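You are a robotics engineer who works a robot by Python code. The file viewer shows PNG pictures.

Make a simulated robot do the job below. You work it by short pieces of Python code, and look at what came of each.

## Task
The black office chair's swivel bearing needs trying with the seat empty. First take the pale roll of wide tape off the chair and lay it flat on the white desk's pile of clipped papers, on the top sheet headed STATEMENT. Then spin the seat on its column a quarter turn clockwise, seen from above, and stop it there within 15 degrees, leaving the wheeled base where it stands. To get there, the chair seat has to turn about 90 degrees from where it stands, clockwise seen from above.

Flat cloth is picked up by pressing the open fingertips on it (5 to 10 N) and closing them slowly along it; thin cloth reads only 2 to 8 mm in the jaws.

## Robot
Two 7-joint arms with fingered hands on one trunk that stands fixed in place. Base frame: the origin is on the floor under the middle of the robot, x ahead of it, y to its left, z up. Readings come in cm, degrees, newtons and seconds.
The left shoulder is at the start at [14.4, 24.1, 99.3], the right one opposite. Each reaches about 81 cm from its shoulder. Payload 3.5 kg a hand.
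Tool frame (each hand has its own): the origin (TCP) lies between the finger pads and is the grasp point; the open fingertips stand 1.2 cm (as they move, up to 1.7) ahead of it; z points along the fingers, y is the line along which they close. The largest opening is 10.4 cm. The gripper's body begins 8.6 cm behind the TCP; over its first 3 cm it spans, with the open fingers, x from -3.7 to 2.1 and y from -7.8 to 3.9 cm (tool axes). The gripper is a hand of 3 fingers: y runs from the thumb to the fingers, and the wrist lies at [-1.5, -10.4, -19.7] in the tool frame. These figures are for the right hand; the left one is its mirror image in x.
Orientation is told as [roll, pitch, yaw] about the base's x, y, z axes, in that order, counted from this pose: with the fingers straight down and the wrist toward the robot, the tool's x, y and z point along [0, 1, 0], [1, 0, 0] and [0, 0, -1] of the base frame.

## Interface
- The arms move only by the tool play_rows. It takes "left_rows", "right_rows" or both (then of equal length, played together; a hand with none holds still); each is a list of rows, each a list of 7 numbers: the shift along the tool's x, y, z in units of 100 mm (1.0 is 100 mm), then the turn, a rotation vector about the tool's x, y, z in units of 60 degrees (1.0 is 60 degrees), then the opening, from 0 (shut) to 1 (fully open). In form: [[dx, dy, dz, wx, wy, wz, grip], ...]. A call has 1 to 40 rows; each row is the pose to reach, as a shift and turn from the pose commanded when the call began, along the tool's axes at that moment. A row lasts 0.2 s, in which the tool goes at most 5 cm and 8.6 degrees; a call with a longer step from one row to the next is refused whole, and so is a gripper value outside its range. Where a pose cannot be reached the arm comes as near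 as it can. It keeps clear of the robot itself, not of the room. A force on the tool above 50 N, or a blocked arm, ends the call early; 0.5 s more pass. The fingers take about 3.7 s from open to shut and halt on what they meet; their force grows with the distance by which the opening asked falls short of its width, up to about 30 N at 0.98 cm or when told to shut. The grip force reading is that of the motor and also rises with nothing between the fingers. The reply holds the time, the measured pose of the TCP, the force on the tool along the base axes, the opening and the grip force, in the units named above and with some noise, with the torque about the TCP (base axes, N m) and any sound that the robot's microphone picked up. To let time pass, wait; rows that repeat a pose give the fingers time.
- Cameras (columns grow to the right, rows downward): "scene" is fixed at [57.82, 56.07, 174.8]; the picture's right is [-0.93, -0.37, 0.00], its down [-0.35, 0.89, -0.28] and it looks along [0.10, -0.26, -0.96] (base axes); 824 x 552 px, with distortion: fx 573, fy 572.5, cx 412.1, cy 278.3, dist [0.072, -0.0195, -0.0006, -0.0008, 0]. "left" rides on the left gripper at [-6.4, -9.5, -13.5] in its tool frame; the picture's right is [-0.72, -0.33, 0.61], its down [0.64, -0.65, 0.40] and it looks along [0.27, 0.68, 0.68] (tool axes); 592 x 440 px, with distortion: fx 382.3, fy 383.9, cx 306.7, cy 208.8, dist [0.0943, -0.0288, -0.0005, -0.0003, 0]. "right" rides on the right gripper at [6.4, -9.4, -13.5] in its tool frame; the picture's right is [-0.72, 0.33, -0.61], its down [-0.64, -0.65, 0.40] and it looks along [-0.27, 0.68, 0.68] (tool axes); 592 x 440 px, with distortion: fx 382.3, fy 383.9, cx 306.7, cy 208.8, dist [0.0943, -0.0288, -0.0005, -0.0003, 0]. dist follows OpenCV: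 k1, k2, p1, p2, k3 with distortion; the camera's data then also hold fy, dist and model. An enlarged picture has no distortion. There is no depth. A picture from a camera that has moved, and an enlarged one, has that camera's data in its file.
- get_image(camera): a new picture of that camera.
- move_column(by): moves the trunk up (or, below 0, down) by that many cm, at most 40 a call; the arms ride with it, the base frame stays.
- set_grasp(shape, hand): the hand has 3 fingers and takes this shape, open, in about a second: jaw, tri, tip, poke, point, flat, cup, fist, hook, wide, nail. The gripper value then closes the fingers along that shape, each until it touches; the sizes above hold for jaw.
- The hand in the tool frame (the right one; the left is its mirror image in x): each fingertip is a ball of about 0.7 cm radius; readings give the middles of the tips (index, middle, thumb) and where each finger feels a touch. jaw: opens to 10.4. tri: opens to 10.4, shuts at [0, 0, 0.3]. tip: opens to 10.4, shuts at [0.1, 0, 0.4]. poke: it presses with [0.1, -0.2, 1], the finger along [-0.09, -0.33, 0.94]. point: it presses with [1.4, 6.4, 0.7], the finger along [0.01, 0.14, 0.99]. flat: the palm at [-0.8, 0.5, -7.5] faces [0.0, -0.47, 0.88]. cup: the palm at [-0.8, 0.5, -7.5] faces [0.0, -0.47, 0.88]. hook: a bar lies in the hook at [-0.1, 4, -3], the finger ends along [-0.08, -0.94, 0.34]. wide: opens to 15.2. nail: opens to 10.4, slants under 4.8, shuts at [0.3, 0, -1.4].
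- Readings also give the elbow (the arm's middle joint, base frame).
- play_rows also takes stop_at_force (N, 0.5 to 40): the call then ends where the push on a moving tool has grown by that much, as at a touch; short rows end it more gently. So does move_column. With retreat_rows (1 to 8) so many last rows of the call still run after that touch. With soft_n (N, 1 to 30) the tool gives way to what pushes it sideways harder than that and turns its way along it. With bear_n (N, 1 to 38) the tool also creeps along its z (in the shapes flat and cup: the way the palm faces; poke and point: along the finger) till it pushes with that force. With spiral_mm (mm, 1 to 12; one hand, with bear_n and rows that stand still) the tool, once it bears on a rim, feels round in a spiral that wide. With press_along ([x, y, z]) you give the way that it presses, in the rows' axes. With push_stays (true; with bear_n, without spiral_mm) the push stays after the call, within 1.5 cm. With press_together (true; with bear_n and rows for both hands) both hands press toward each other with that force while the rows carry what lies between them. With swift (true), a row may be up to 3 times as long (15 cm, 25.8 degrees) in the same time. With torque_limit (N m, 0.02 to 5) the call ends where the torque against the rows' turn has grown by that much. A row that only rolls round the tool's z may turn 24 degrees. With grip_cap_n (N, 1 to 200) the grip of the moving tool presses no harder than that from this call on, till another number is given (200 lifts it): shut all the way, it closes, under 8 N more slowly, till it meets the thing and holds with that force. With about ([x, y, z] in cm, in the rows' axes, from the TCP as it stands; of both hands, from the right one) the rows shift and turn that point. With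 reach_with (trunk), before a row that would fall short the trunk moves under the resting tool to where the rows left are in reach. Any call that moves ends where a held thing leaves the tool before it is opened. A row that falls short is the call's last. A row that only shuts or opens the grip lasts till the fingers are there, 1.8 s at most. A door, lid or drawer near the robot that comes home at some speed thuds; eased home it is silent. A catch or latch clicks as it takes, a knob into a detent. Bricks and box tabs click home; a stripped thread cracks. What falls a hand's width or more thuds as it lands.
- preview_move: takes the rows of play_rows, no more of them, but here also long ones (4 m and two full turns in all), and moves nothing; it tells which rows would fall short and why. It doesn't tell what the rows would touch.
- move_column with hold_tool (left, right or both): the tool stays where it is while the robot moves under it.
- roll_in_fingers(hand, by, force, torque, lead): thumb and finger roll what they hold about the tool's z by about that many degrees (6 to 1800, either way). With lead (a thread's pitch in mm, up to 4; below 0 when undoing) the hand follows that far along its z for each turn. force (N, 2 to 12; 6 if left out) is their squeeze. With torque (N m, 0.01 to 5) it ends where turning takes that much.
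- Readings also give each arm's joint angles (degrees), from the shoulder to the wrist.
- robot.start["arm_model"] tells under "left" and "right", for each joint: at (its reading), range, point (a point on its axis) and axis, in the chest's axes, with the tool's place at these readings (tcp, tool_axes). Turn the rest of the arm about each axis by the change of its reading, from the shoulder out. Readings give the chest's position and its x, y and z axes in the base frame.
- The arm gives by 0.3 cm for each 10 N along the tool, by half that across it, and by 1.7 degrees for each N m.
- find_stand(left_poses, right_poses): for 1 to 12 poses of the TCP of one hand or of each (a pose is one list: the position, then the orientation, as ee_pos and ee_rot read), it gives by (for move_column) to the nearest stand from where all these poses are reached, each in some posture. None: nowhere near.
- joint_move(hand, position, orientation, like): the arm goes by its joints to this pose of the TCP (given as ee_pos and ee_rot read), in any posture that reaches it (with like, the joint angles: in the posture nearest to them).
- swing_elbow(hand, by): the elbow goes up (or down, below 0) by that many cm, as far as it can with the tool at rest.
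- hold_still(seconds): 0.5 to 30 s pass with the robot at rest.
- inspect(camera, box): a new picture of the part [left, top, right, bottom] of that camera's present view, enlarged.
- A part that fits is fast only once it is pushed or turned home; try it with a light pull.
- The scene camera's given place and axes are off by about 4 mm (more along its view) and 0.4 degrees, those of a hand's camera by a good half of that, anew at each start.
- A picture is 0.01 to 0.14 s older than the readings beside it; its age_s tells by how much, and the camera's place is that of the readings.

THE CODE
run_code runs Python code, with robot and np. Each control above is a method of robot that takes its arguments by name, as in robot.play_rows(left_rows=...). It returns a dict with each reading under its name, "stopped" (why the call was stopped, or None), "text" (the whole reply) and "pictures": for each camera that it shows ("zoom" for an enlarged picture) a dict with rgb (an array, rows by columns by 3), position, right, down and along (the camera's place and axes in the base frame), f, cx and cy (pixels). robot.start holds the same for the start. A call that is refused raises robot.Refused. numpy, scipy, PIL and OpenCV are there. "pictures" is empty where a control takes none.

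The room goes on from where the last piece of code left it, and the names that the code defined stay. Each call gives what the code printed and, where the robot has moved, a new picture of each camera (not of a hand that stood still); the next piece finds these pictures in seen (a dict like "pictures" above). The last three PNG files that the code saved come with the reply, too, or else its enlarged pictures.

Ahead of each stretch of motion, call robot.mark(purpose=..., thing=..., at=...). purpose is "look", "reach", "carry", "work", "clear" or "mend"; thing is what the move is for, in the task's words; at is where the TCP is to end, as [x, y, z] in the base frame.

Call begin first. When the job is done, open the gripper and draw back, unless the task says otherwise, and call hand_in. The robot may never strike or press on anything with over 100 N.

Request:
begin()

```text
The code runs in /workdir/runs/start0.
time_s: 0.0
left_ee_pos: [42.78, 37.45, 104.5]
left_ee_rot: [0.0, 0.0, 0.0]
left_force: [0.0, -0.6, 1.1]
left_torque: [0.03, -0.02, -0.01]
left_opening: 10.38
left_finger_force: 0.2
left_shape: jaw
left_fingertips: [[-0.7, 5.85, 0.29], [1.18, 5.88, 0.45], [0.01, -5.91, 0.17]]
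left_joint angles: [112.0, 76.4, -30.9, 119.6, 95.4, -115.2, 40.3]
left_elbow: [22.78, 53.16, 102.0]
right_ee_pos: [56.65, -2.74, 100.28]
right_ee_rot: [0.0, 0.1, -0.1]
right_force: [-0.2, 0.0, -0.3]
right_torque: [0.0, 0.02, 0.0]
right_opening: 10.33
right_finger_force: 0.1
right_shape: jaw
right_fingertips: [[0.56, 5.78, 0.33], [-1.03, 5.91, 0.39], [-0.04, -5.93, 0.18]]
right_joint angles: [118.2, 11.7, -58.7, 96.9, 61.8, -115.2, 70.8]
right_elbow: [43.83, -27.64, 105.1]
trunk travel left (down, up): [-9.4, 66.0]
chest position: [12.34, 0.04, 100.02]
chest axes: [[0.9379, -0.0004, -0.347], [0.0004, 1.0, 0.0], [0.347, -0.0001, 0.9379]]
at 0 s; pictures: scene, right, left
```

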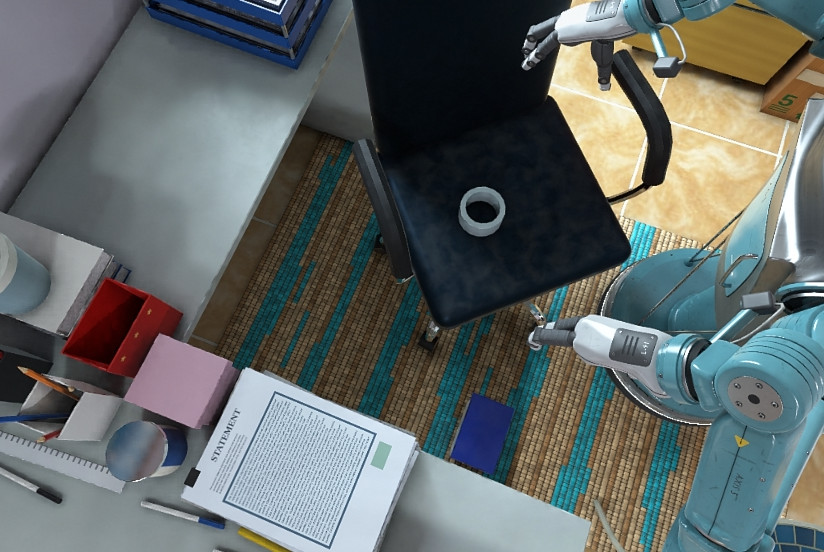

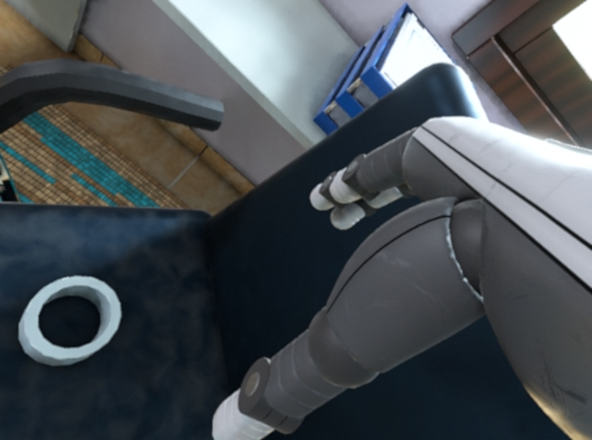

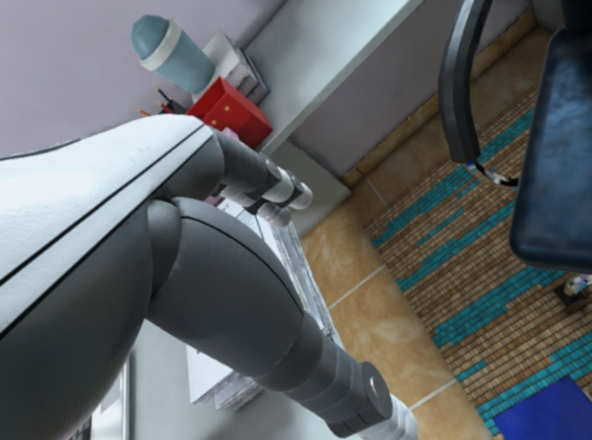

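```python
import json
s=robot.start
for k,v in s.items():
    if k not in('pictures','text'): print(k,v)
for k,p in s['pictures'].items():
    print(k,{a:(b if a!='rgb' else b.shape) for a,b in p.items()})
from PIL import Image
for k,p in s['pictures'].items():
    im=Image.fromarray(p['rgb']); im=im.resize((im.width*2,im.height*2),Image.LANCZOS); im.save(f'start_{k}.png')
```

```text
stopped None
time_s 0.0
left_ee_pos [42.78, 37.45, 104.5]
left_ee_rot [0.0, 0.0, 0.0]
left_force [0.0, -0.6, 1.1]
left_torque [0.03, -0.02, -0.01]
left_opening 10.38
left_finger_force 0.2
left_shape jaw
left_fingertips [[-0.7, 5.85, 0.29], [1.18, 5.88, 0.45], [0.01, -5.91, 0.17]]
left_joint angles [112.0, 76.4, -30.9, 119.6, 95.4, -115.2, 40.3]
left_elbow [22.78, 53.16, 102.0]
right_ee_pos [56.65, -2.74, 100.28]
right_ee_rot [0.0, 0.1, -0.1]
right_force [-0.2, 0.0, -0.3]
right_torque [0.0, 0.02, 0.0]
right_opening 10.33
right_finger_force 0.1
right_shape jaw
right_fingertips [[0.56, 5.78, 0.33], [-1.03, 5.91, 0.39], [-0.04, -5.93, 0.18]]
right_joint angles [118.2, 11.7, -58.7, 96.9, 61.8, -115.2, 70.8]
right_elbow [43.83, -27.64, 105.1]
trunk travel left (down, up) [-9.4, 66.0]
chest position [12.34, 0.04, 100.02]
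chest axes [[0.9379, -0.0004, -0.347], [0.0004, 1.0, 0.0], [0.347, -0.0001, 0.9379]]
arm_model {'left': {'at': [112.0, 76.37, -30.9, 119.58, 95.39, -115.17, 40.26], 'range': [[-66.0, 170.0], [-23.0, 147.0], [-147.0, 147.0], [2.0, 144.0], [-164.0, 164.0], [-115.0, 115.0], [-172.0, 172.0]], 'point': [[2.0, 17.35, 0.0], [2.0, 24.05, 0.0], [3.98, 32.85, 0.8], [9.0, 53.02, 5.49], [9.88, 50.06, 14.32], [10.16, 38.98, 29.67], [14.79, 38.98, 26.7]], 'axis': [[0.0, -1.0, 0.0], [-0.3747, 0.0, 0.9272], [-0.2185, -0.9718, -0.0883], [0.9656, -0.2022, -0.1637], [-0.015, 0.585, -0.8109], [-0.3493, -0.7629, -0.544], [-0.8416, 0.0002, 0.5402]], 'slides': [False, False, False, False, False, False, False], 'tcp': [26.8, 37.47, 14.8], 'tool_axes': [[0.0003, 1.0, 0.0002], [0.9379, -0.0004, 0.347], [0.347, 0.0, -0.9379]]}, 'right': {'at': [118.22, 11.7, -58.66, 96.92, 61.8, -115.16, 70.76], 'range': [[-66.0, 170.0], [-23.0, 147.0], [-147.0, 147.0], [2.0, 144.0], [-164.0, 164.0], [-115.0, 115.0], [-172.0, 172.0]], 'point': [[2.0, -17.35, 0.0], [2.0, -24.05, 0.0], [9.81, -25.89, 4.19], [27.76, -27.76, 15.52], [28.43, -20.44, 21.31], [24.71, -4.26, 30.4], [29.34, -4.26, 27.43]], 'axis': [[0.0, -1.0, 0.0], [0.4729, 0.0, -0.8811], [0.8628, -0.2028, 0.463], [-0.4968, -0.5093, 0.7027], [-0.1967, 0.8547, 0.4804], [0.5101, -0.3292, 0.7946], [0.8415, -0.0002, -0.5403]], 'slides': [False, False, False, False, False, False, False], 'tcp': [41.35, -2.75, 15.52], 'tool_axes': [[-0.0001, 1.0, -0.0004], [0.9379, 0.0002, 0.3469], [0.3469, -0.0004, -0.9379]]}}
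scene {'position': array([ 57.82,  56.07, 174.8 ]), 'right': array([-0.9301, -0.3674,  0.    ]), 'down': array([-0.3523,  0.8919, -0.2835]), 'along': array([ 0.1042, -0.2637, -0.959 ]), 'f': 573.0, 'cx': 412.1, 'cy': 278.3, 'fy': 572.5, 'dist': array([ 0.072 , -0.0195, -0.0006, -0.0008,  0.    ]), 'model': 'radial', 'age_s': 0.097, 'rgb': (552, 824, 3)}
right {'position': array([ 47.13,   3.79, 113.82]), 'right': array([ 0.3257, -0.718 ,  0.6151]), 'down': array([-0.6526, -0.6415, -0.4032]), 'along': array([ 0.684 , -0.2701, -0.6776]), 'f': 382.3, 'cx': 306.7, 'cy': 208.8, 'fy': 383.9, 'dist': array([ 0.0943, -0.0288, -0.0005, -0.0003,  0.    ]), 'model': 'radial', 'age_s': 0.096, 'rgb': (440, 592, 3)}
left {'position': array([ 33.27,  30.92, 118.03]), 'right': array([-0.327 , -0.7188, -0.6136]), 'down': array([-0.6522,  0.6415, -0.4039]), 'along': array([ 0.6839,  0.2682, -0.6785]), 'f': 382.3, 'cx': 306.7, 'cy': 208.8, 'fy': 383.9, 'dist': array([ 0.0943, -0.0288, -0.0005, -0.0003,  0.    ]), 'model': 'radial', 'age_s': 0.109, 'rgb': (440, 592, 3)}
at 0 s; pictures: start_scene.png, start_right.png, start_left.png
```

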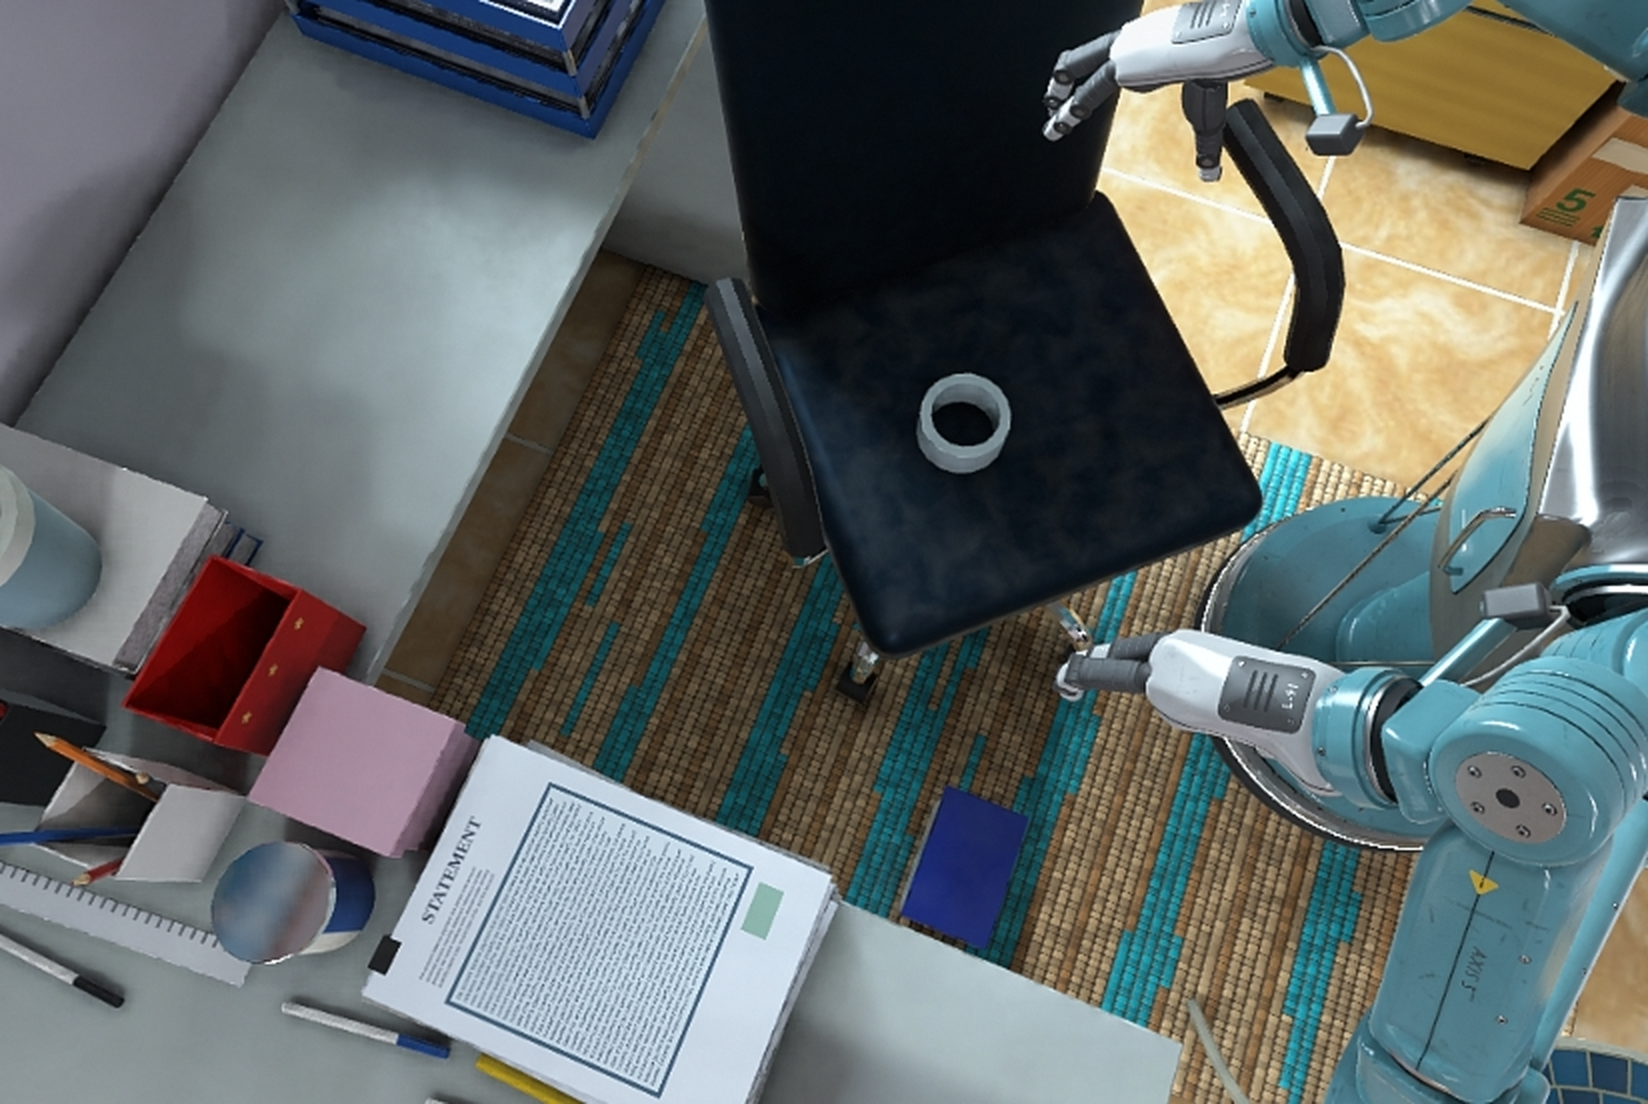

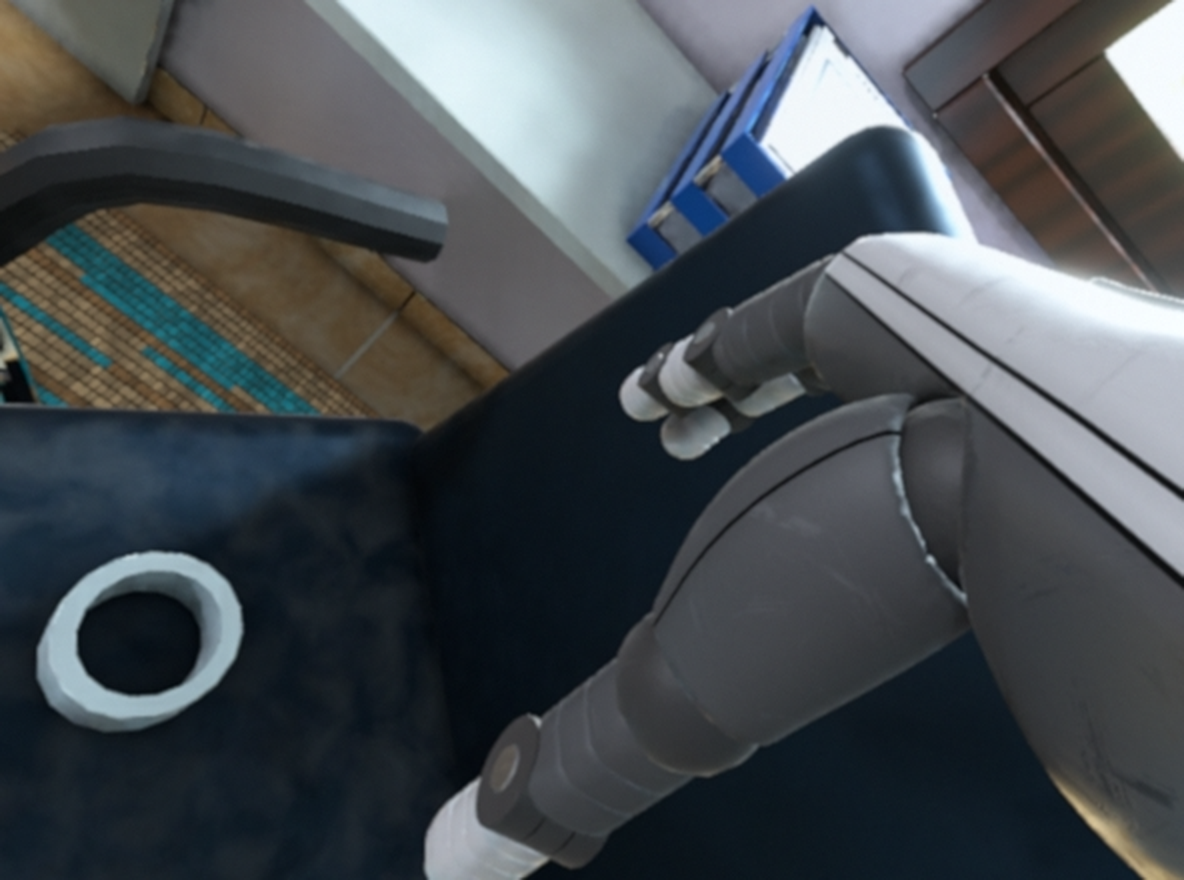

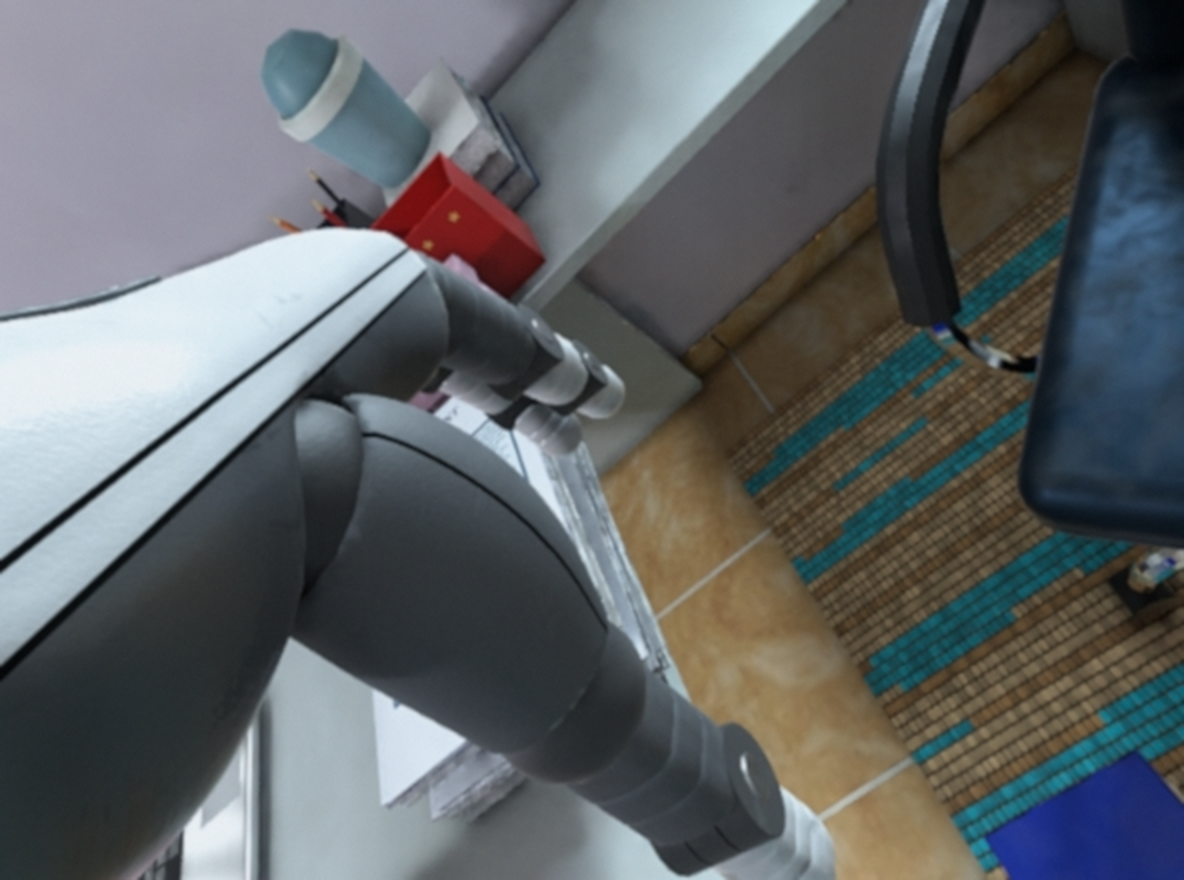

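```python
import cv2
from scipy.spatial.transform import Rotation as Rot
from PIL import ImageDraw
def Kof(p): return np.array([[p['f'],0,p['cx']],[0,p.get('fy',p['f']),p['cy']],[0,0,1.]])
def Dof(p):
    d=p.get('dist',None)
    return np.zeros(5) if d is None else np.array(d,float)
def Rof(p): return np.array([p['right'],p['down'],p['along']],float)
def ray(p,uv):
    n=cv2.undistortPoints(np.array([[uv]],float),Kof(p),Dof(p))[0,0]
    d=Rof(p).T@np.array([n[0],n[1],1]); return np.array(p['position'],float),d/np.linalg.norm(d)
def proj(p,X):
    X=np.atleast_2d(np.array(X,float)); c=(X-np.array(p['position']))@Rof(p).T
    uv,_=cv2.projectPoints(c,np.zeros(3),np.zeros(3),Kof(p),Dof(p)); return uv[:,0]
def onz(p,uv,z):
    o,d=ray(p,uv); return o+d*(z-o[2])/d[2]
def tri(*a):
    A=np.zeros((3,3));b=np.zeros(3);rs=[ray(p,uv) for p,uv in a]
    for o,d in rs:
        M=np.eye(3)-np.outer(d,d);A+=M;b+=M@o
    X=np.linalg.solve(A,b)
    return X,[float(np.linalg.norm(np.cross(X-o,d))) for o,d in rs]
np.set_printoptions(precision=2,suppress=True)
S0,R0,L0=[robot.start['pictures'][k] for k in('scene','right','left')]
print('tape top',tri((S0,(482.5,207)),(R0,(74,318))))
print('arm tip R',tri((S0,(363,142)),(R0,(221,114))))
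print('seat front corner',tri((S0,(441,325)),(L0,(516,256))))
print('armrest lower end',tri((S0,(403,277)),(L0,(466,160))))
print('caster',tri((S0,(428,342)),(L0,(571,296))))
print('paper corner',tri((S0,(416,436)),(L0,(331,334))))
print('blue book',tri((S0,(473,393)),(L0,(568,376))))
print('red box',tri((S0,(106,278)),(L0,(220,77))), tri((S0,(182,313)),(L0,(272,130))))
print('blue tray',tri((S0,(297,69)),(R0,(314,119))))
def zoom(cam,box,name,gamma=1.0):
    r=robot.inspect(camera=cam,box=box); p=r['pictures']['zoom']
    a=(255*(p['rgb']/255.)**gamma).astype(np.uint8)
    Image.fromarray(a).save(name); return p
Z1=zoom('scene',[442,170,522,250],'z1.png')
Z2=zoom('right',[5,255,135,385],'z2.png')
Z3=zoom('scene',[330,0,700,370],'z3.png',0.5)
print({a:(b if a!='rgb' else b.shape) for a,b in Z1.items()})
print({a:(b if a!='rgb' else b.shape) for a,b in Z2.items()})
```

```text
tape top (array([62.28,  2.69, 57.49]), [0.18211093056116112, 0.18211093056116787])
arm tip R (array([87.69,  6.48, 75.83]), [0.3738939895768131, 0.37389398957681186])
seat front corner (array([61.66, 28.69, 48.08]), [0.37464619561759693, 0.3746461956175987])
armrest lower end (array([71.93, 25.11, 63.67]), [0.8167981946070123, 0.8167981946070243])
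caster (array([65.06, 24.69,  1.08]), [0.8085488334991996, 0.8085488334992079])
paper corner (array([57.83, 54.04, 72.25]), [0.1637076455530606, 0.16370764555307202])
blue book (array([48.38, 36.59, 20.21]), [0.6746320595198075, 0.6746320595198135])
red box (array([113.78,  48.86,  84.49]), [0.5032850948134469, 0.5032850948134693]) (array([105.97,  48.78,  71.38]), [0.5097926089453537, 0.5097926089453391])
blue tray (array([107.74,  -5.64,  72.37]), [0.35089045338881675, 0.35089045338881186])
{'position': array([ 57.82,  56.07, 174.8 ]), 'right': array([-0.93, -0.37,  0.  ]), 'down': array([-0.35,  0.89, -0.28]), 'along': array([ 0.1 , -0.26, -0.96]), 'f': 3943.8, 'cx': -68.0, 'cy': 743.6, 'age_s': 0.097, 'rgb': (549, 824, 3)}
{'position': array([ 47.13,   3.79, 113.82]), 'right': array([ 0.33, -0.72,  0.62]), 'down': array([-0.65, -0.64, -0.4 ]), 'along': array([ 0.68, -0.27, -0.68]), 'f': 1347.0, 'cx': 1054.7, 'cy': -155.4, 'age_s': 0.096, 'rgb': (444, 592, 3)}
at 0 s; pictures: z1.png, z2.png, z3.png
```

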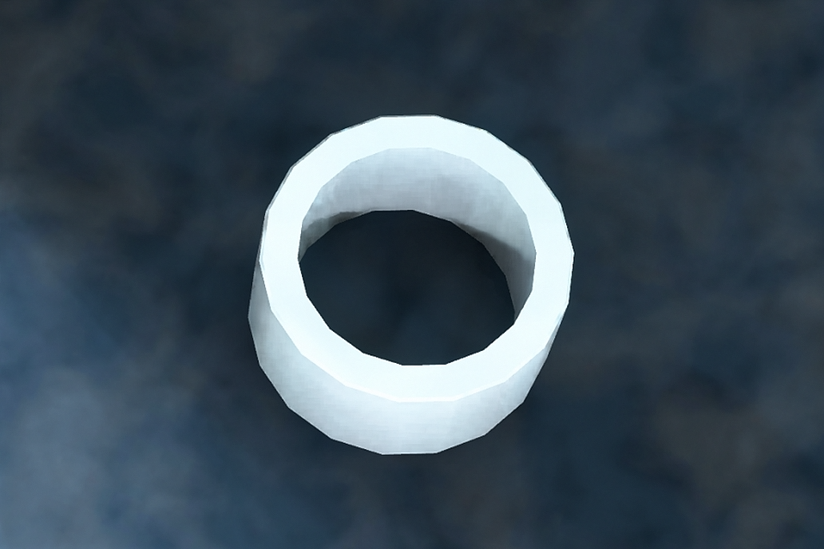

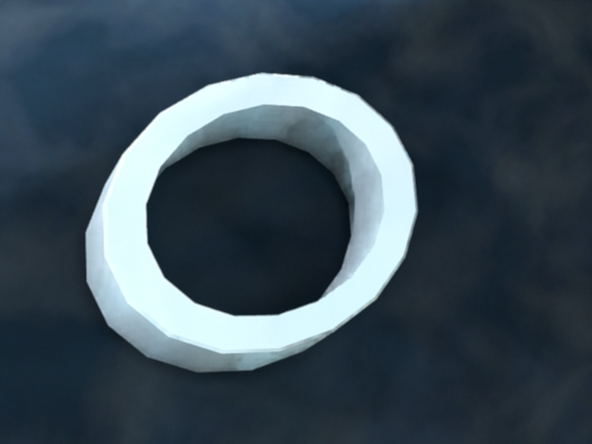

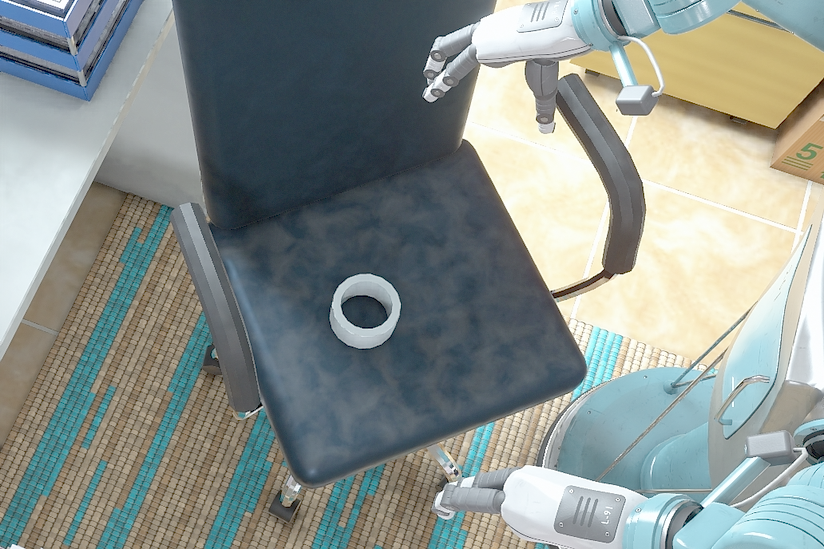

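```python
from scipy.optimize import least_squares
o1=[(383,116),(437,116),(487,131),(531,162),(561,205),(574,254),(567,304),(543,349),(503,382),(452,400),(397,401),(344,385),(300,353),(270,310),(259,260),(267,210),(291,166),(332,133)]
i1=[(391,149),(431,148),(469,160),(503,184),(526,216),(535,254),(531,292),(513,325),(483,351),(444,365),(403,365),(363,353),(329,329),(307,296),(298,258),(304,221),(323,187),(353,162)]
o2=[(263,73),(313,77),(358,96),(393,127),(413,165),(417,209),(406,254),(378,296),(337,329),(286,349),(229,353),(175,339),(132,307),(108,263),(104,212),(123,157),(160,114),(209,85)]
i2=[(264,104),(303,107),(338,121),(365,145),(381,175),(384,210),(374,244),(352,275),(320,299),(280,314),(237,315),(197,304),(165,279),(148,245),(146,205),(160,168),(187,136),(223,114)]
b1=[(248,315),(258,364),(287,406),(331,438),(383,454),(437,453),(485,435),(525,401)]
b2=[(85,234),(86,282),(107,326),(148,358),(199,372),(253,370)]
def res(x):
    cx,cy,z,ro,ri,zb=x;r=[]
    for p,pts,rad,zz in((Z1,o1,ro,z),(Z1,i1,ri,z),(Z2,o2,ro,z),(Z2,i2,ri,z),(Z1,b1,ro,zb),(Z2,b2,ro,zb)):
        for uv in pts:
            X=onz(p,uv,zz); r.append(np.hypot(X[0]-cx,X[1]-cy)-rad)
    return r
f=least_squares(res,[62,3,57,5,4,52]);print(f.x,np.std(f.fun))
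for nm,uv in dict(fr=(310,486),fl=(587,375),bl=(468,142),br=(215,232),e1=(350,474),e2=(560,394),s1=(480,160),s2=(580,350)).items(): print(nm,onz(Z3,uv,50))
for nm,uv,z in (('armL tip',(567,80),76),('armL bend',(625,170),75),('armL low',(620,270),64),('armR tip',(187,207),76),('armR low',(246,408),64)): print(nm,onz(Z3,uv,z))
for z in (72,75,77,80):
    print(z,[onz(S0,uv,z) for uv in((247,368),(416,437),(181,497),(300,470))])
Z4=zoom('scene',[160,340,460,552],'z1.png')
Z5=zoom('left',[160,180,400,430],'z2.png')
Z6=zoom('right',[200,0,520,240],'z3.png',0.6)
```

```text
[62.41  2.78 57.73  5.02  3.83 52.66] 0.2832804067764877
fr [60.39 29.69 50.  ]
fl [27.08 -2.02 50.  ]
bl [ 56.44 -34.43  50.  ]
br [89.24 -3.59 50.  ]
e1 [55.53 25.83 50.  ]
e2 [30.08  2.44 50.  ]
s1 [ 53.56 -31.9   50.  ]
s2 [29.17 -5.57 50.  ]
armL tip [ 47.23 -29.66  76.  ]
armL bend [ 36.21 -19.85  75.  ]
armL low [ 30.38 -12.36  64.  ]
armR tip [87.41  6.86 76.  ]
armR low [71.84 25.84 64.  ]
72 [array([90.13, 54.03, 72.  ]), array([57.89, 54.07, 72.  ]), array([90.61, 76.89, 72.  ]), array([74.16, 66.14, 72.  ])]
75 [array([89.19, 54.09, 75.  ]), array([57.88, 54.13, 75.  ]), array([89.65, 76.28, 75.  ]), array([73.69, 65.85, 75.  ])]
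77 [array([88.56, 54.13, 77.  ]), array([57.88, 54.17, 77.  ]), array([89.02, 75.88, 77.  ]), array([73.37, 65.65, 77.  ])]
80 [array([87.62, 54.19, 80.  ]), array([57.88, 54.23, 80.  ]), array([88.06, 75.27, 80.  ]), array([72.89, 65.36, 80.  ])]
at 0 s; pictures: z1.png, z2.png, z3.png
```

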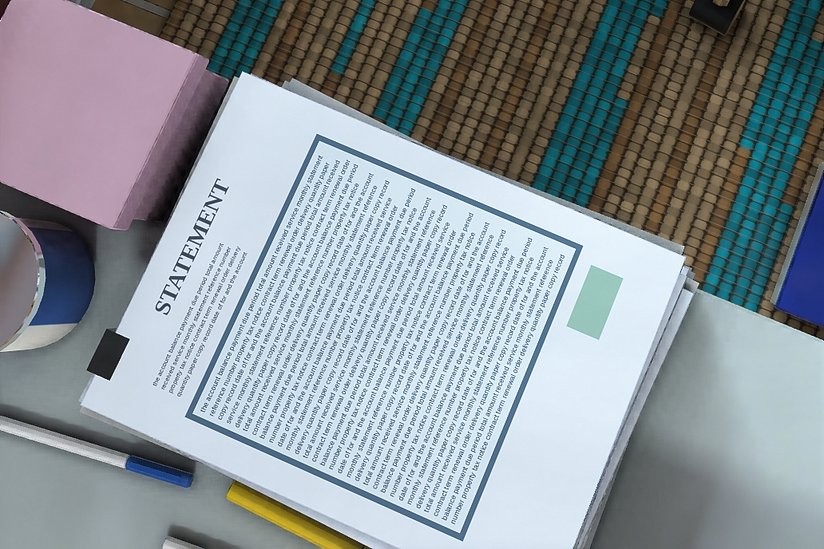

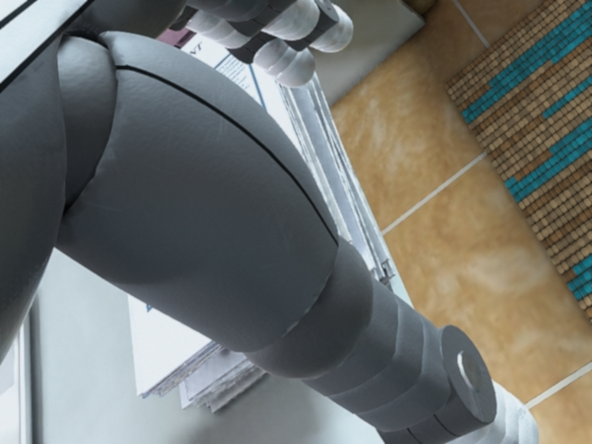

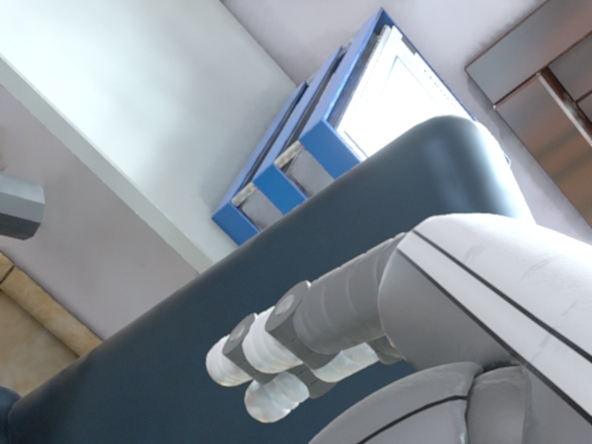

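```python
def onplane(p,uv,c,n):
    o,d=ray(p,uv); return o+d*((c-o)@n)/(d@n)
def res(x):
    c=x[:3];ro,ri,h,a,b=x[3:];n=np.array([a,b,1.]);n/=np.linalg.norm(n);r=[]
    for p,pts,rad,hh in((Z1,o1,ro,0),(Z1,i1,ri,0),(Z2,o2,ro,0),(Z2,i2,ri,0),(Z1,b1,ro,h),(Z2,b2,ro,h)):
        for uv in pts:
            X=onplane(p,uv,c-n*hh,n); r.append(np.linalg.norm(X-(c-n*hh))-rad)
    return r
f=least_squares(res,[62,3,57,5,4,5,0,0]);print(f.x,np.std(f.fun)); print(f.fun)
print(tri((Z4,(317,134)),(Z5,(215,65))),tri((Z4,(463,541)),(Z5,(147,311))))
print(tri((Z4,(228,181)),(Z5,(199,44))))
for z in (78,79,80,81): print(onz(Z5,(137,396),z),onz(Z4,(684,246),z),onz(Z4,(241,72),z),onz(Z4,(80,403),z))
for p,pts in((Z1,o1),(Z2,o2)): print(np.array([onz(p,uv,57.7) for uv in pts])[:,:2]-[62.4,2.8])
```

```text
[62.37  2.81 57.8   5.    3.81  5.51 -0.03  0.03] 0.2794167356874539
[-0.41 -0.34 -0.18 -0.    0.16  0.29  0.35  0.4   0.36  0.29  0.22  0.17
  0.09  0.01 -0.14 -0.28 -0.34 -0.4  -0.38 -0.28 -0.17 -0.01  0.15  0.23
  0.33  0.36  0.36  0.29  0.19  0.12  0.04 -0.08 -0.2  -0.32 -0.38 -0.4
  0.15  0.25  0.3   0.36  0.39  0.34  0.31  0.21  0.1  -0.04 -0.2  -0.31
 -0.39 -0.44 -0.41 -0.3  -0.14  0.03  0.16  0.25  0.32  0.37  0.4   0.37
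  0.3   0.19  0.06 -0.08 -0.25 -0.34 -0.4  -0.44 -0.38 -0.28 -0.13  0.03
 -0.3  -0.18 -0.1   0.01  0.14  0.31  0.43  0.54 -0.16 -0.25 -0.28 -0.29
 -0.24 -0.1 ]
(array([80.92, 56.67, 81.3 ]), [0.9537333345336972, 0.9537333345336936]) (array([64.58, 73.52, 79.03]), [0.6500917860515295, 0.6500917860515257])
(array([86.1 , 60.04, 79.7 ]), [0.5608819522161461, 0.5608819522161448])
[59.69 76.75 78.  ] [58.18 53.73 78.  ] [88.55 54.14 78.  ] [88.75 75.65 78.  ]
[59.03 75.6  79.  ] [58.18 53.75 79.  ] [88.24 54.16 79.  ] [88.43 75.45 79.  ]
[58.37 74.46 80.  ] [58.17 53.78 80.  ] [87.92 54.18 80.  ] [88.12 75.24 80.  ]
[57.71 73.31 81.  ] [58.17 53.8  81.  ] [87.6 54.2 81. ] [87.8  75.04 81.  ]
[[ 2.33 -4.09]
 [ 0.69 -4.73]
 [-0.99 -4.83]
 [-2.68 -4.31]
 [-4.07 -3.24]
 [-5.02 -1.77]
 [-5.37 -0.05]
 [-5.16  1.7 ]
 [-4.35  3.23]
 [-3.04  4.41]
 [-1.43  5.08]
 [ 0.32  5.19]
 [ 2.    4.68]
 [ 3.4   3.64]
 [ 4.32  2.14]
 [ 4.69  0.41]
 [ 4.5  -1.33]
 [ 3.66 -2.91]]
[[ 4.08  3.18]
 [ 4.99  1.74]
 [ 5.36  0.02]
 [ 5.15 -1.75]
 [ 4.39 -3.25]
 [ 3.12 -4.41]
 [ 1.56 -5.12]
 [-0.18 -5.23]
 [-1.82 -4.78]
 [-3.2  -3.79]
 [-4.2  -2.36]
 [-4.67 -0.69]
 [-4.53  1.06]
 [-3.8   2.59]
 [-2.59  3.82]
 [-0.85  4.64]
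 [ 0.95  4.77]
 [ 2.67  4.26]]
at 0 s; pictures: none, as the robot has not moved
```

```python
Z7=zoom('scene',[360,220,570,360],'z1.png',0.6)
Z8=zoom('scene',[560,80,824,440],'z2.png',0.9)
Z9=zoom('left',[400,0,592,330],'z3.png',0.6)
c0=np.array([58.3,-2.6,0]);th=np.radians(133);u=np.array([np.cos(th),np.sin(th),0]);v=np.array([np.sin(th),-np.cos(th),0])
def cf(X): return np.array([(X-c0)@u,(X-c0)@v,X[2]])
for lat in (19,21,23):
    print(lat,[cf(onplane(R0,uv,c0+v*lat,v)) for uv in((212,217),(260,185),(330,135),(400,85),(432,64),(455,65),(470,80),(487,120))])
# edge plane from scene
o,d1=ray(S0,(376,150));_,d2=ray(S0,(352,0));n=np.cross(d1,d2)
print([cf(onplane(R0,uv,o,n)) for uv in((212,217),(260,185),(330,135),(400,85),(432,64))])
```

```text
19 [array([-18.28,  19.  ,  60.52]), array([-20.03,  19.  ,  72.66]), array([-21.49,  19.  ,  86.83]), array([-22.63,  19.  ,  97.06]), array([-23.33,  19.  , 100.64]), array([-26.26,  19.  , 101.61]), array([-30.94,  19.  , 100.91]), array([-43.96,  19.  ,  96.84])]
21 [array([-20.96,  21.  ,  55.85]), array([-22.86,  21.  ,  69.05]), array([-24.45,  21.  ,  84.47]), array([-25.69,  21.  ,  95.59]), array([-26.46,  21.  ,  99.48]), array([-29.64,  21.  , 100.54]), array([-34.73,  21.  ,  99.78]), array([-48.89,  21.  ,  95.35])]
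23 [array([-23.64,  23.  ,  51.18]), array([-25.7 ,  23.  ,  65.45]), array([-27.41,  23.  ,  82.1 ]), array([-28.75,  23.  ,  94.12]), array([-29.58,  23.  ,  98.32]), array([-33.02,  23.  ,  99.47]), array([-38.52,  23.  ,  98.64]), array([-53.82,  23.  ,  93.86])]
[array([-23.3 ,  22.74,  51.77]), array([-25.14,  22.61,  66.15]), array([-26.76,  22.56,  82.62]), array([-28.  ,  22.51,  94.48]), array([-28.7 ,  22.43,  98.65])]
at 0 s; pictures: z1.png, z2.png, z3.png
```

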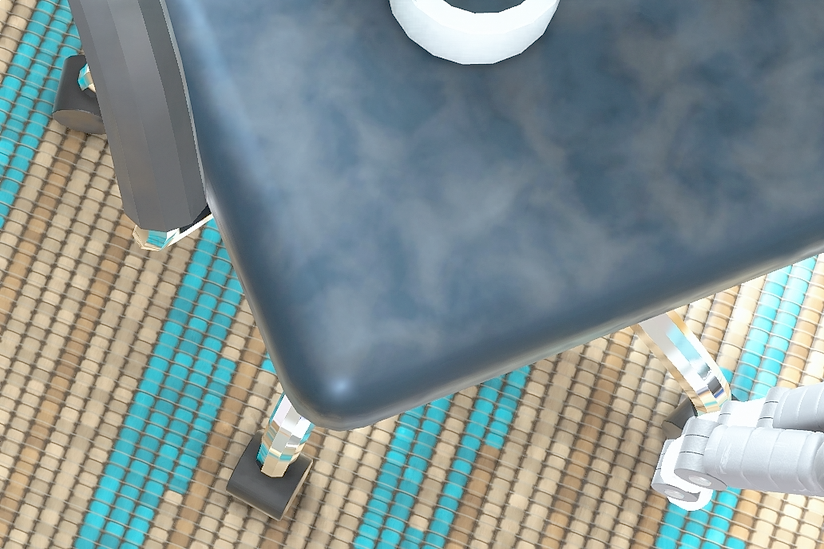

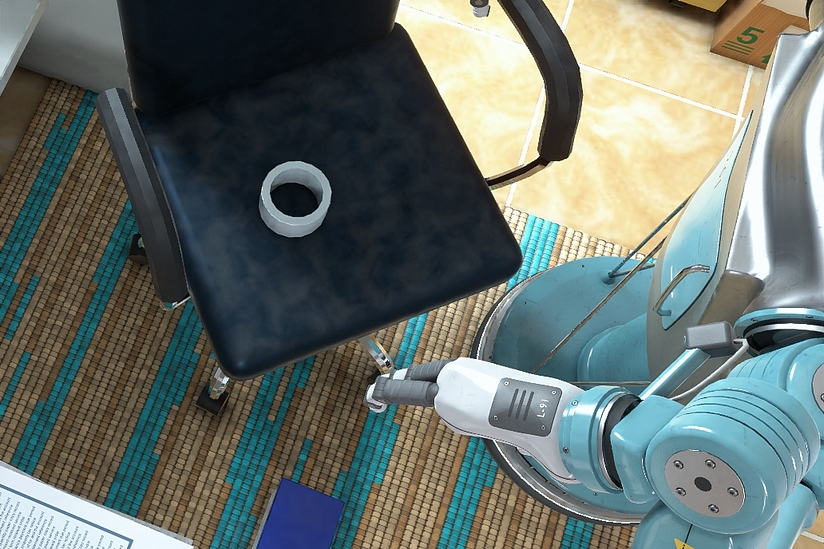

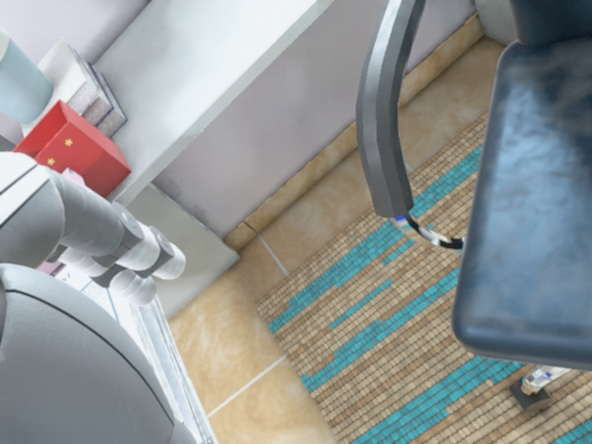

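```python
RB=np.array([[0,1,0],[1,0,0],[0,0,-1.]]).T
def RM(rpy): return Rot.from_euler('xyz',rpy,degrees=True).as_matrix()@RB
def RPY(R): return Rot.from_matrix(R@RB.T).as_euler('xyz',degrees=True)
def pose(r,h='left'): return np.array(r[h+'_ee_pos'],float),RM(r[h+'_ee_rot'])
def rows_of(p0,R0_,poses,grips):
    if np.isscalar(grips): grips=[grips]*len(poses)
    return [[*(R0_.T@(p-p0)/10),*(Rot.from_matrix(R0_.T@R).as_rotvec(degrees=True)/60),float(g)] for (p,R),g in zip(poses,grips)]
def bez(P,t):
    P=[np.array(p,float) for p in P]
    while len(P)>1: P=[a*(1-t)+b*t for a,b in zip(P[:-1],P[1:])]
    return P[0]
def ease(n,ramp=3):
    w=np.array([min(1,(i+.7)/ramp,(n-i-.3)/ramp) for i in range(n)]); return np.cumsum(w)/w.sum()
def path(P,Ra,Rb,n,ramp=3):
    T=np.linspace(0,1,300);X=np.array([bez(P,t) for t in T]);L=np.r_[0,np.cumsum(np.linalg.norm(np.diff(X,axis=0),axis=1))]
    rv=Rot.from_matrix(Ra.T@Rb).as_rotvec()
    return [(bez(P,np.interp(s*L[-1],L,T)),Ra@Rot.from_rotvec(rv*s).as_matrix()) for s in ease(n,ramp)]
AM=robot.start['arm_model']
def fk(h,q,cp,cR):
    m=AM[h];R=np.eye(3);t=np.zeros(3);pts=[]
    for i in range(7):
        p=np.array(m['point'][i]);a=np.array(m['axis'][i]);a=a/np.linalg.norm(a)
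        pts.append(R@p+t)
        Ri=Rot.from_rotvec(a*np.radians(q[i]-m['at'][i])).as_matrix()
        t=t+R@(p-Ri@p);R=R@Ri
    return cp+cR@(R@np.array(m['tcp'])+t), cR@R@np.array(m['tool_axes']).T, np.array([cp+cR@p for p in pts])
cp=np.array(s['chest position']);cR=np.array(s['chest axes']).T
print(fk('left',s['left_joint angles'],cp,cR))
print('casters',[onz(Z7,uv,6) for uv in((272,468),(92,85),(706,418))])
print('robot front',[onplane(S0,uv,np.array([0,yy,0.]),np.array([0,1.,0])) for uv,yy in(((716,285),0),((735,235),0),((765,190),0),((790,150),-5))])
tape=np.array([62.55,2.7,57.6])
Rpick=RM([0,-7,-15]);Rplace=RM([0,-7,38])
p0,Rs=pose(s)
A=path([p0,[52,27,84],[62,4,80],[62.55,2.7,67]],Rs,Rpick,17)
print(robot.preview_move(left_rows=rows_of(p0,Rs,A+[(np.array([62.55,2.7,55.5]),Rpick),(np.array([60,15,80.]),RM([0,-7,0])),(np.array([62,40,90.]),RM([0,-7,20])),(np.array([71,64,89.]),Rplace),(np.array([71,64,81.]),Rplace)],1))['text'])
print(robot.find_stand(left_poses=[[62.55,2.7,55.5,0,-7,-15],[72,64.5,82,0,-7,40]])['text'])
```

```text
(array([ 42.61,  37.51, 104.59]), array([[-0.,  1., -0.],
       [ 1.,  0.,  0.],
       [ 0., -0., -1.]]), array([[ 14.22,  17.39,  99.33],
       [ 14.23,  24.09,  99.33],
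       [ 16.36,  32.89,  99.39],
       [ 22.69,  53.06, 102.05],
       [ 26.58,  50.1 , 110.02],
       [ 32.17,  39.01, 124.32],
       [ 35.48,  39.02, 119.92]]))
casters [array([64.53, 25.42,  6.  ]), array([88.99,  1.87,  6.  ]), array([35.09,  9.64,  6.  ])]
robot front [array([ 9.3 ,  0.  , 53.53]), array([17.41,  0.  , 76.09]), array([21.36,  0.  , 91.78]), array([21.19, -5.  , 95.8 ])]
every row is in reach
left fingertips at the last pose, as now bent (base frame): [[75.9, 67.1, 81.5], [75.0, 68.5, 81.4], [66.4, 60.4, 80.2]]
by: None
at 0 s; pictures: scene
```

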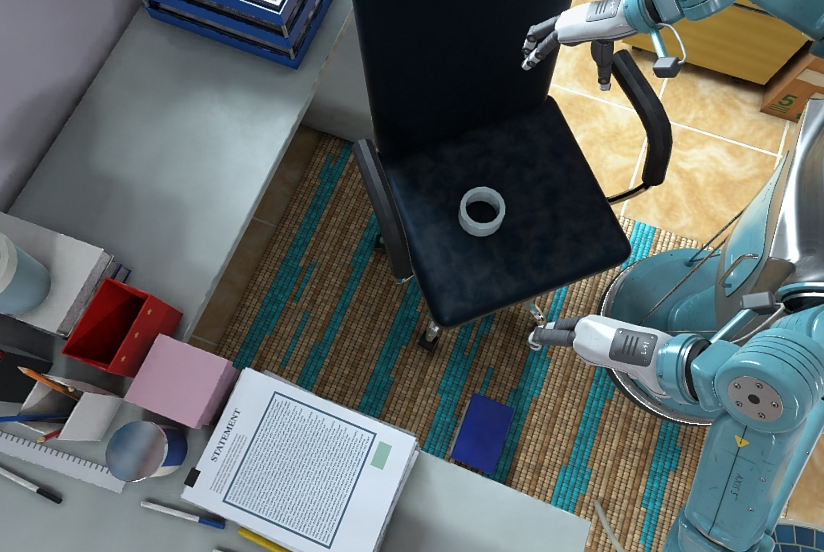

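```python
robot.mark(purpose='reach',thing='pale roll of wide tape',at=[62.55,2.7,55.5])
r=robot.set_grasp(shape='wide',hand='left')
print(r['left_fingertips'],r['left_opening'])
p0,Rs=pose(r)
A=path([p0,[52,27,84],[62,4,79],[62.55,2.7,65]],Rs,Rpick,17)
r=robot.play_rows(left_rows=rows_of(p0,Rs,A,0.92))
print(r['text'])
```

```text
[[-0.62, 8.08, -1.28], [1.09, 8.02, -1.18], [-0.01, -8.36, -1.46]] 14.97
time_s: 4.7
left_ee_pos: [62.54, 2.53, 65.12]
left_ee_rot: [0.1, -7.1, -15.0]
left_force: [0.1, 0.4, 0.4]
left_torque: [0.02, 0.01, 0.03]
left_opening: 13.95
left_finger_force: 0.1
left_shape: wide
left_fingertips: [[-0.62, 7.64, -0.95], [1.15, 7.66, -0.61], [-0.03, -7.82, -0.86]]
left_joint angles: [76.3, 22.0, -76.7, 96.8, 21.0, -68.9, 61.6]
left_elbow: [38.85, 32.62, 83.78]
right_ee_pos: [56.65, -2.74, 100.28]
right_ee_rot: [0.0, 0.1, -0.1]
right_force: [-0.1, 0.2, 0.2]
right_torque: [0.05, -0.04, 0.0]
right_opening: 10.33
right_finger_force: 0.0
right_shape: jaw
right_fingertips: [[0.56, 5.78, 0.33], [-1.03, 5.91, 0.39], [-0.04, -5.93, 0.18]]
right_joint angles: [118.2, 11.7, -58.6, 97.0, 61.8, -115.2, 70.8]
right_elbow: [43.83, -27.64, 105.1]
left joints allow a turn about the tool's z of: [120.0, -110.0]
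trunk travel left (down, up): [-9.4, 66.0]
chest position: [12.35, 0.04, 100.02]
chest axes: [[0.9379, 0.0, -0.347], [0.0, 1.0, 0.0001], [0.347, -0.0001, 0.9379]]
at 5 s; pictures: scene, left
```

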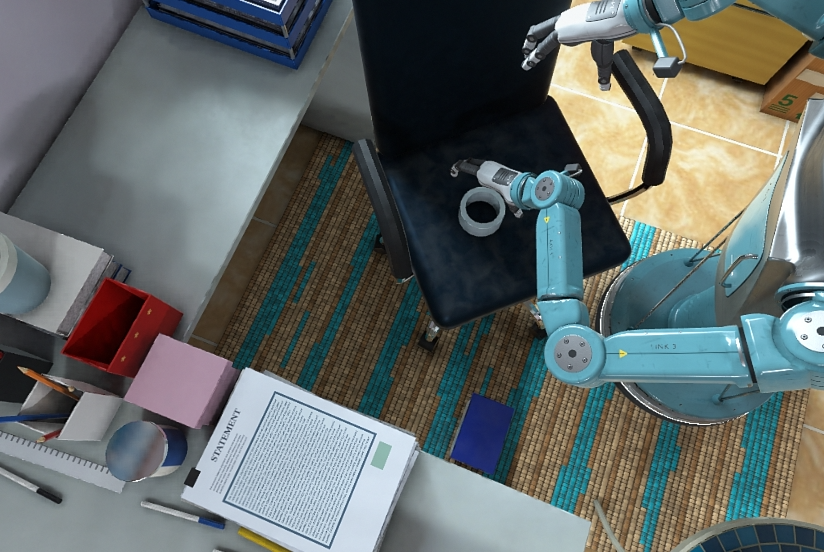

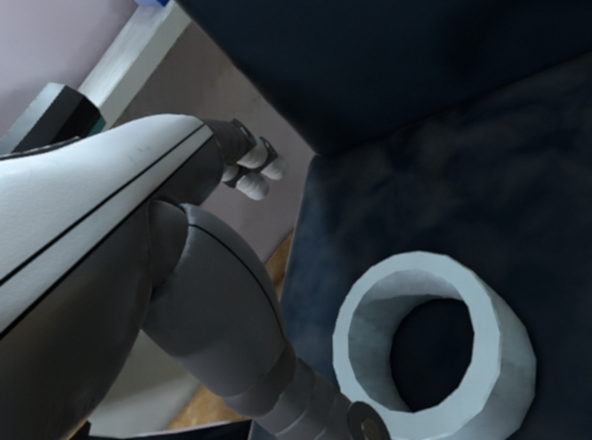

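```python
L1=seen['left'];S1=seen['scene']
Z10=zoom('left',[310,235,560,440],'z1.png',0.8)
im=Image.open('z1.png');d=ImageDraw.Draw(im)
for rad,z in((5.05,57.6),(3.85,57.6),(5.05,52.7),(3.85,52.7)):
    P=proj(Z10,[[62.55+rad*np.cos(a),2.7+rad*np.sin(a),z] for a in np.linspace(0,6.283,40)])
    for q in P: d.ellipse([q[0]-1,q[1]-1,q[0]+1,q[1]+1],fill='red')
im.save('z2.png')
```

```text
at 5 s; pictures: z1.png, z2.png
```

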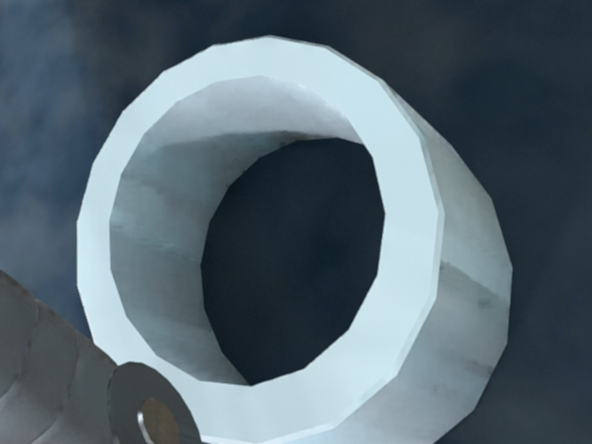

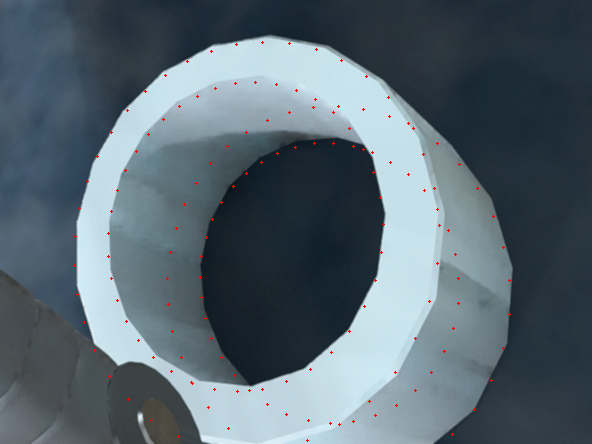

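```python
pc,Rc=A[-1]
g=np.array([62.6,2.75,55.25])
B=path([pc,g],Rc,Rpick,6,2)
r=robot.play_rows(left_rows=rows_of(pc,Rc,B,[0.92,0.9,0.88,0.86,0.84,0.82]))
print(r['left_ee_pos'],r['left_force'],r['left_opening'],r['stopped'])
pc,Rc=B[-1]
if r['stopped'] is None and np.linalg.norm(r['left_force'])<4:
    r=robot.play_rows(left_rows=[[0,0,0,0,0,0,0.0]]*2,grip_cap_n=15)
print(r['text'])
```

```text
[62.6, 2.89, 55.36] [0.5, -0.3, -0.6] 12.67 None
time_s: 8.9
left_ee_pos: [62.74, 2.73, 55.7]
left_ee_rot: [0.0, -7.6, -15.0]
left_force: [-0.9, 0.3, 4.2]
left_mean force: [0.14, -0.05, 2.53]
left_torque: [-0.1, -0.21, 0.03]
left_opening: 10.16
left_finger_force: 14.9
left_shape: wide
left_fingertips: [[-0.64, 5.99, 0.16], [1.11, 4.56, 0.39], [0.04, -5.81, 0.14]]
left_touch: [[-0.68, 4.54, -2.1], [1.12, 4.18, 0.28], [-0.15, -4.66, -3.38]]
left_joint angles: [68.5, 18.7, -80.4, 82.9, 11.2, -55.3, 65.1]
left_elbow: [36.79, 31.06, 80.07]
right_ee_pos: [56.61, -2.73, 100.3]
right_ee_rot: [0.0, 0.1, -0.1]
right_force: [-0.2, 0.0, -0.3]
right_mean force: [0.1, 0.1, 0.04]
right_torque: [-0.03, 0.01, -0.02]
right_opening: 10.33
right_finger_force: 0.1
right_shape: jaw
right_fingertips: [[0.56, 5.78, 0.33], [-1.03, 5.91, 0.39], [-0.04, -5.93, 0.18]]
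right_joint angles: [118.2, 11.7, -58.7, 97.0, 61.8, -115.2, 70.8]
right_elbow: [43.83, -27.64, 105.1]
left joints allow a turn about the tool's z of: [40.0, -90.0]
trunk travel left (down, up): [-9.4, 66.0]
chest position: [12.3, 0.05, 100.04]
chest axes: [[0.9381, 0.0, -0.3464], [0.0, 1.0, 0.0], [0.3464, 0.0, 0.9381]]
at 9 s; pictures: scene, left
```

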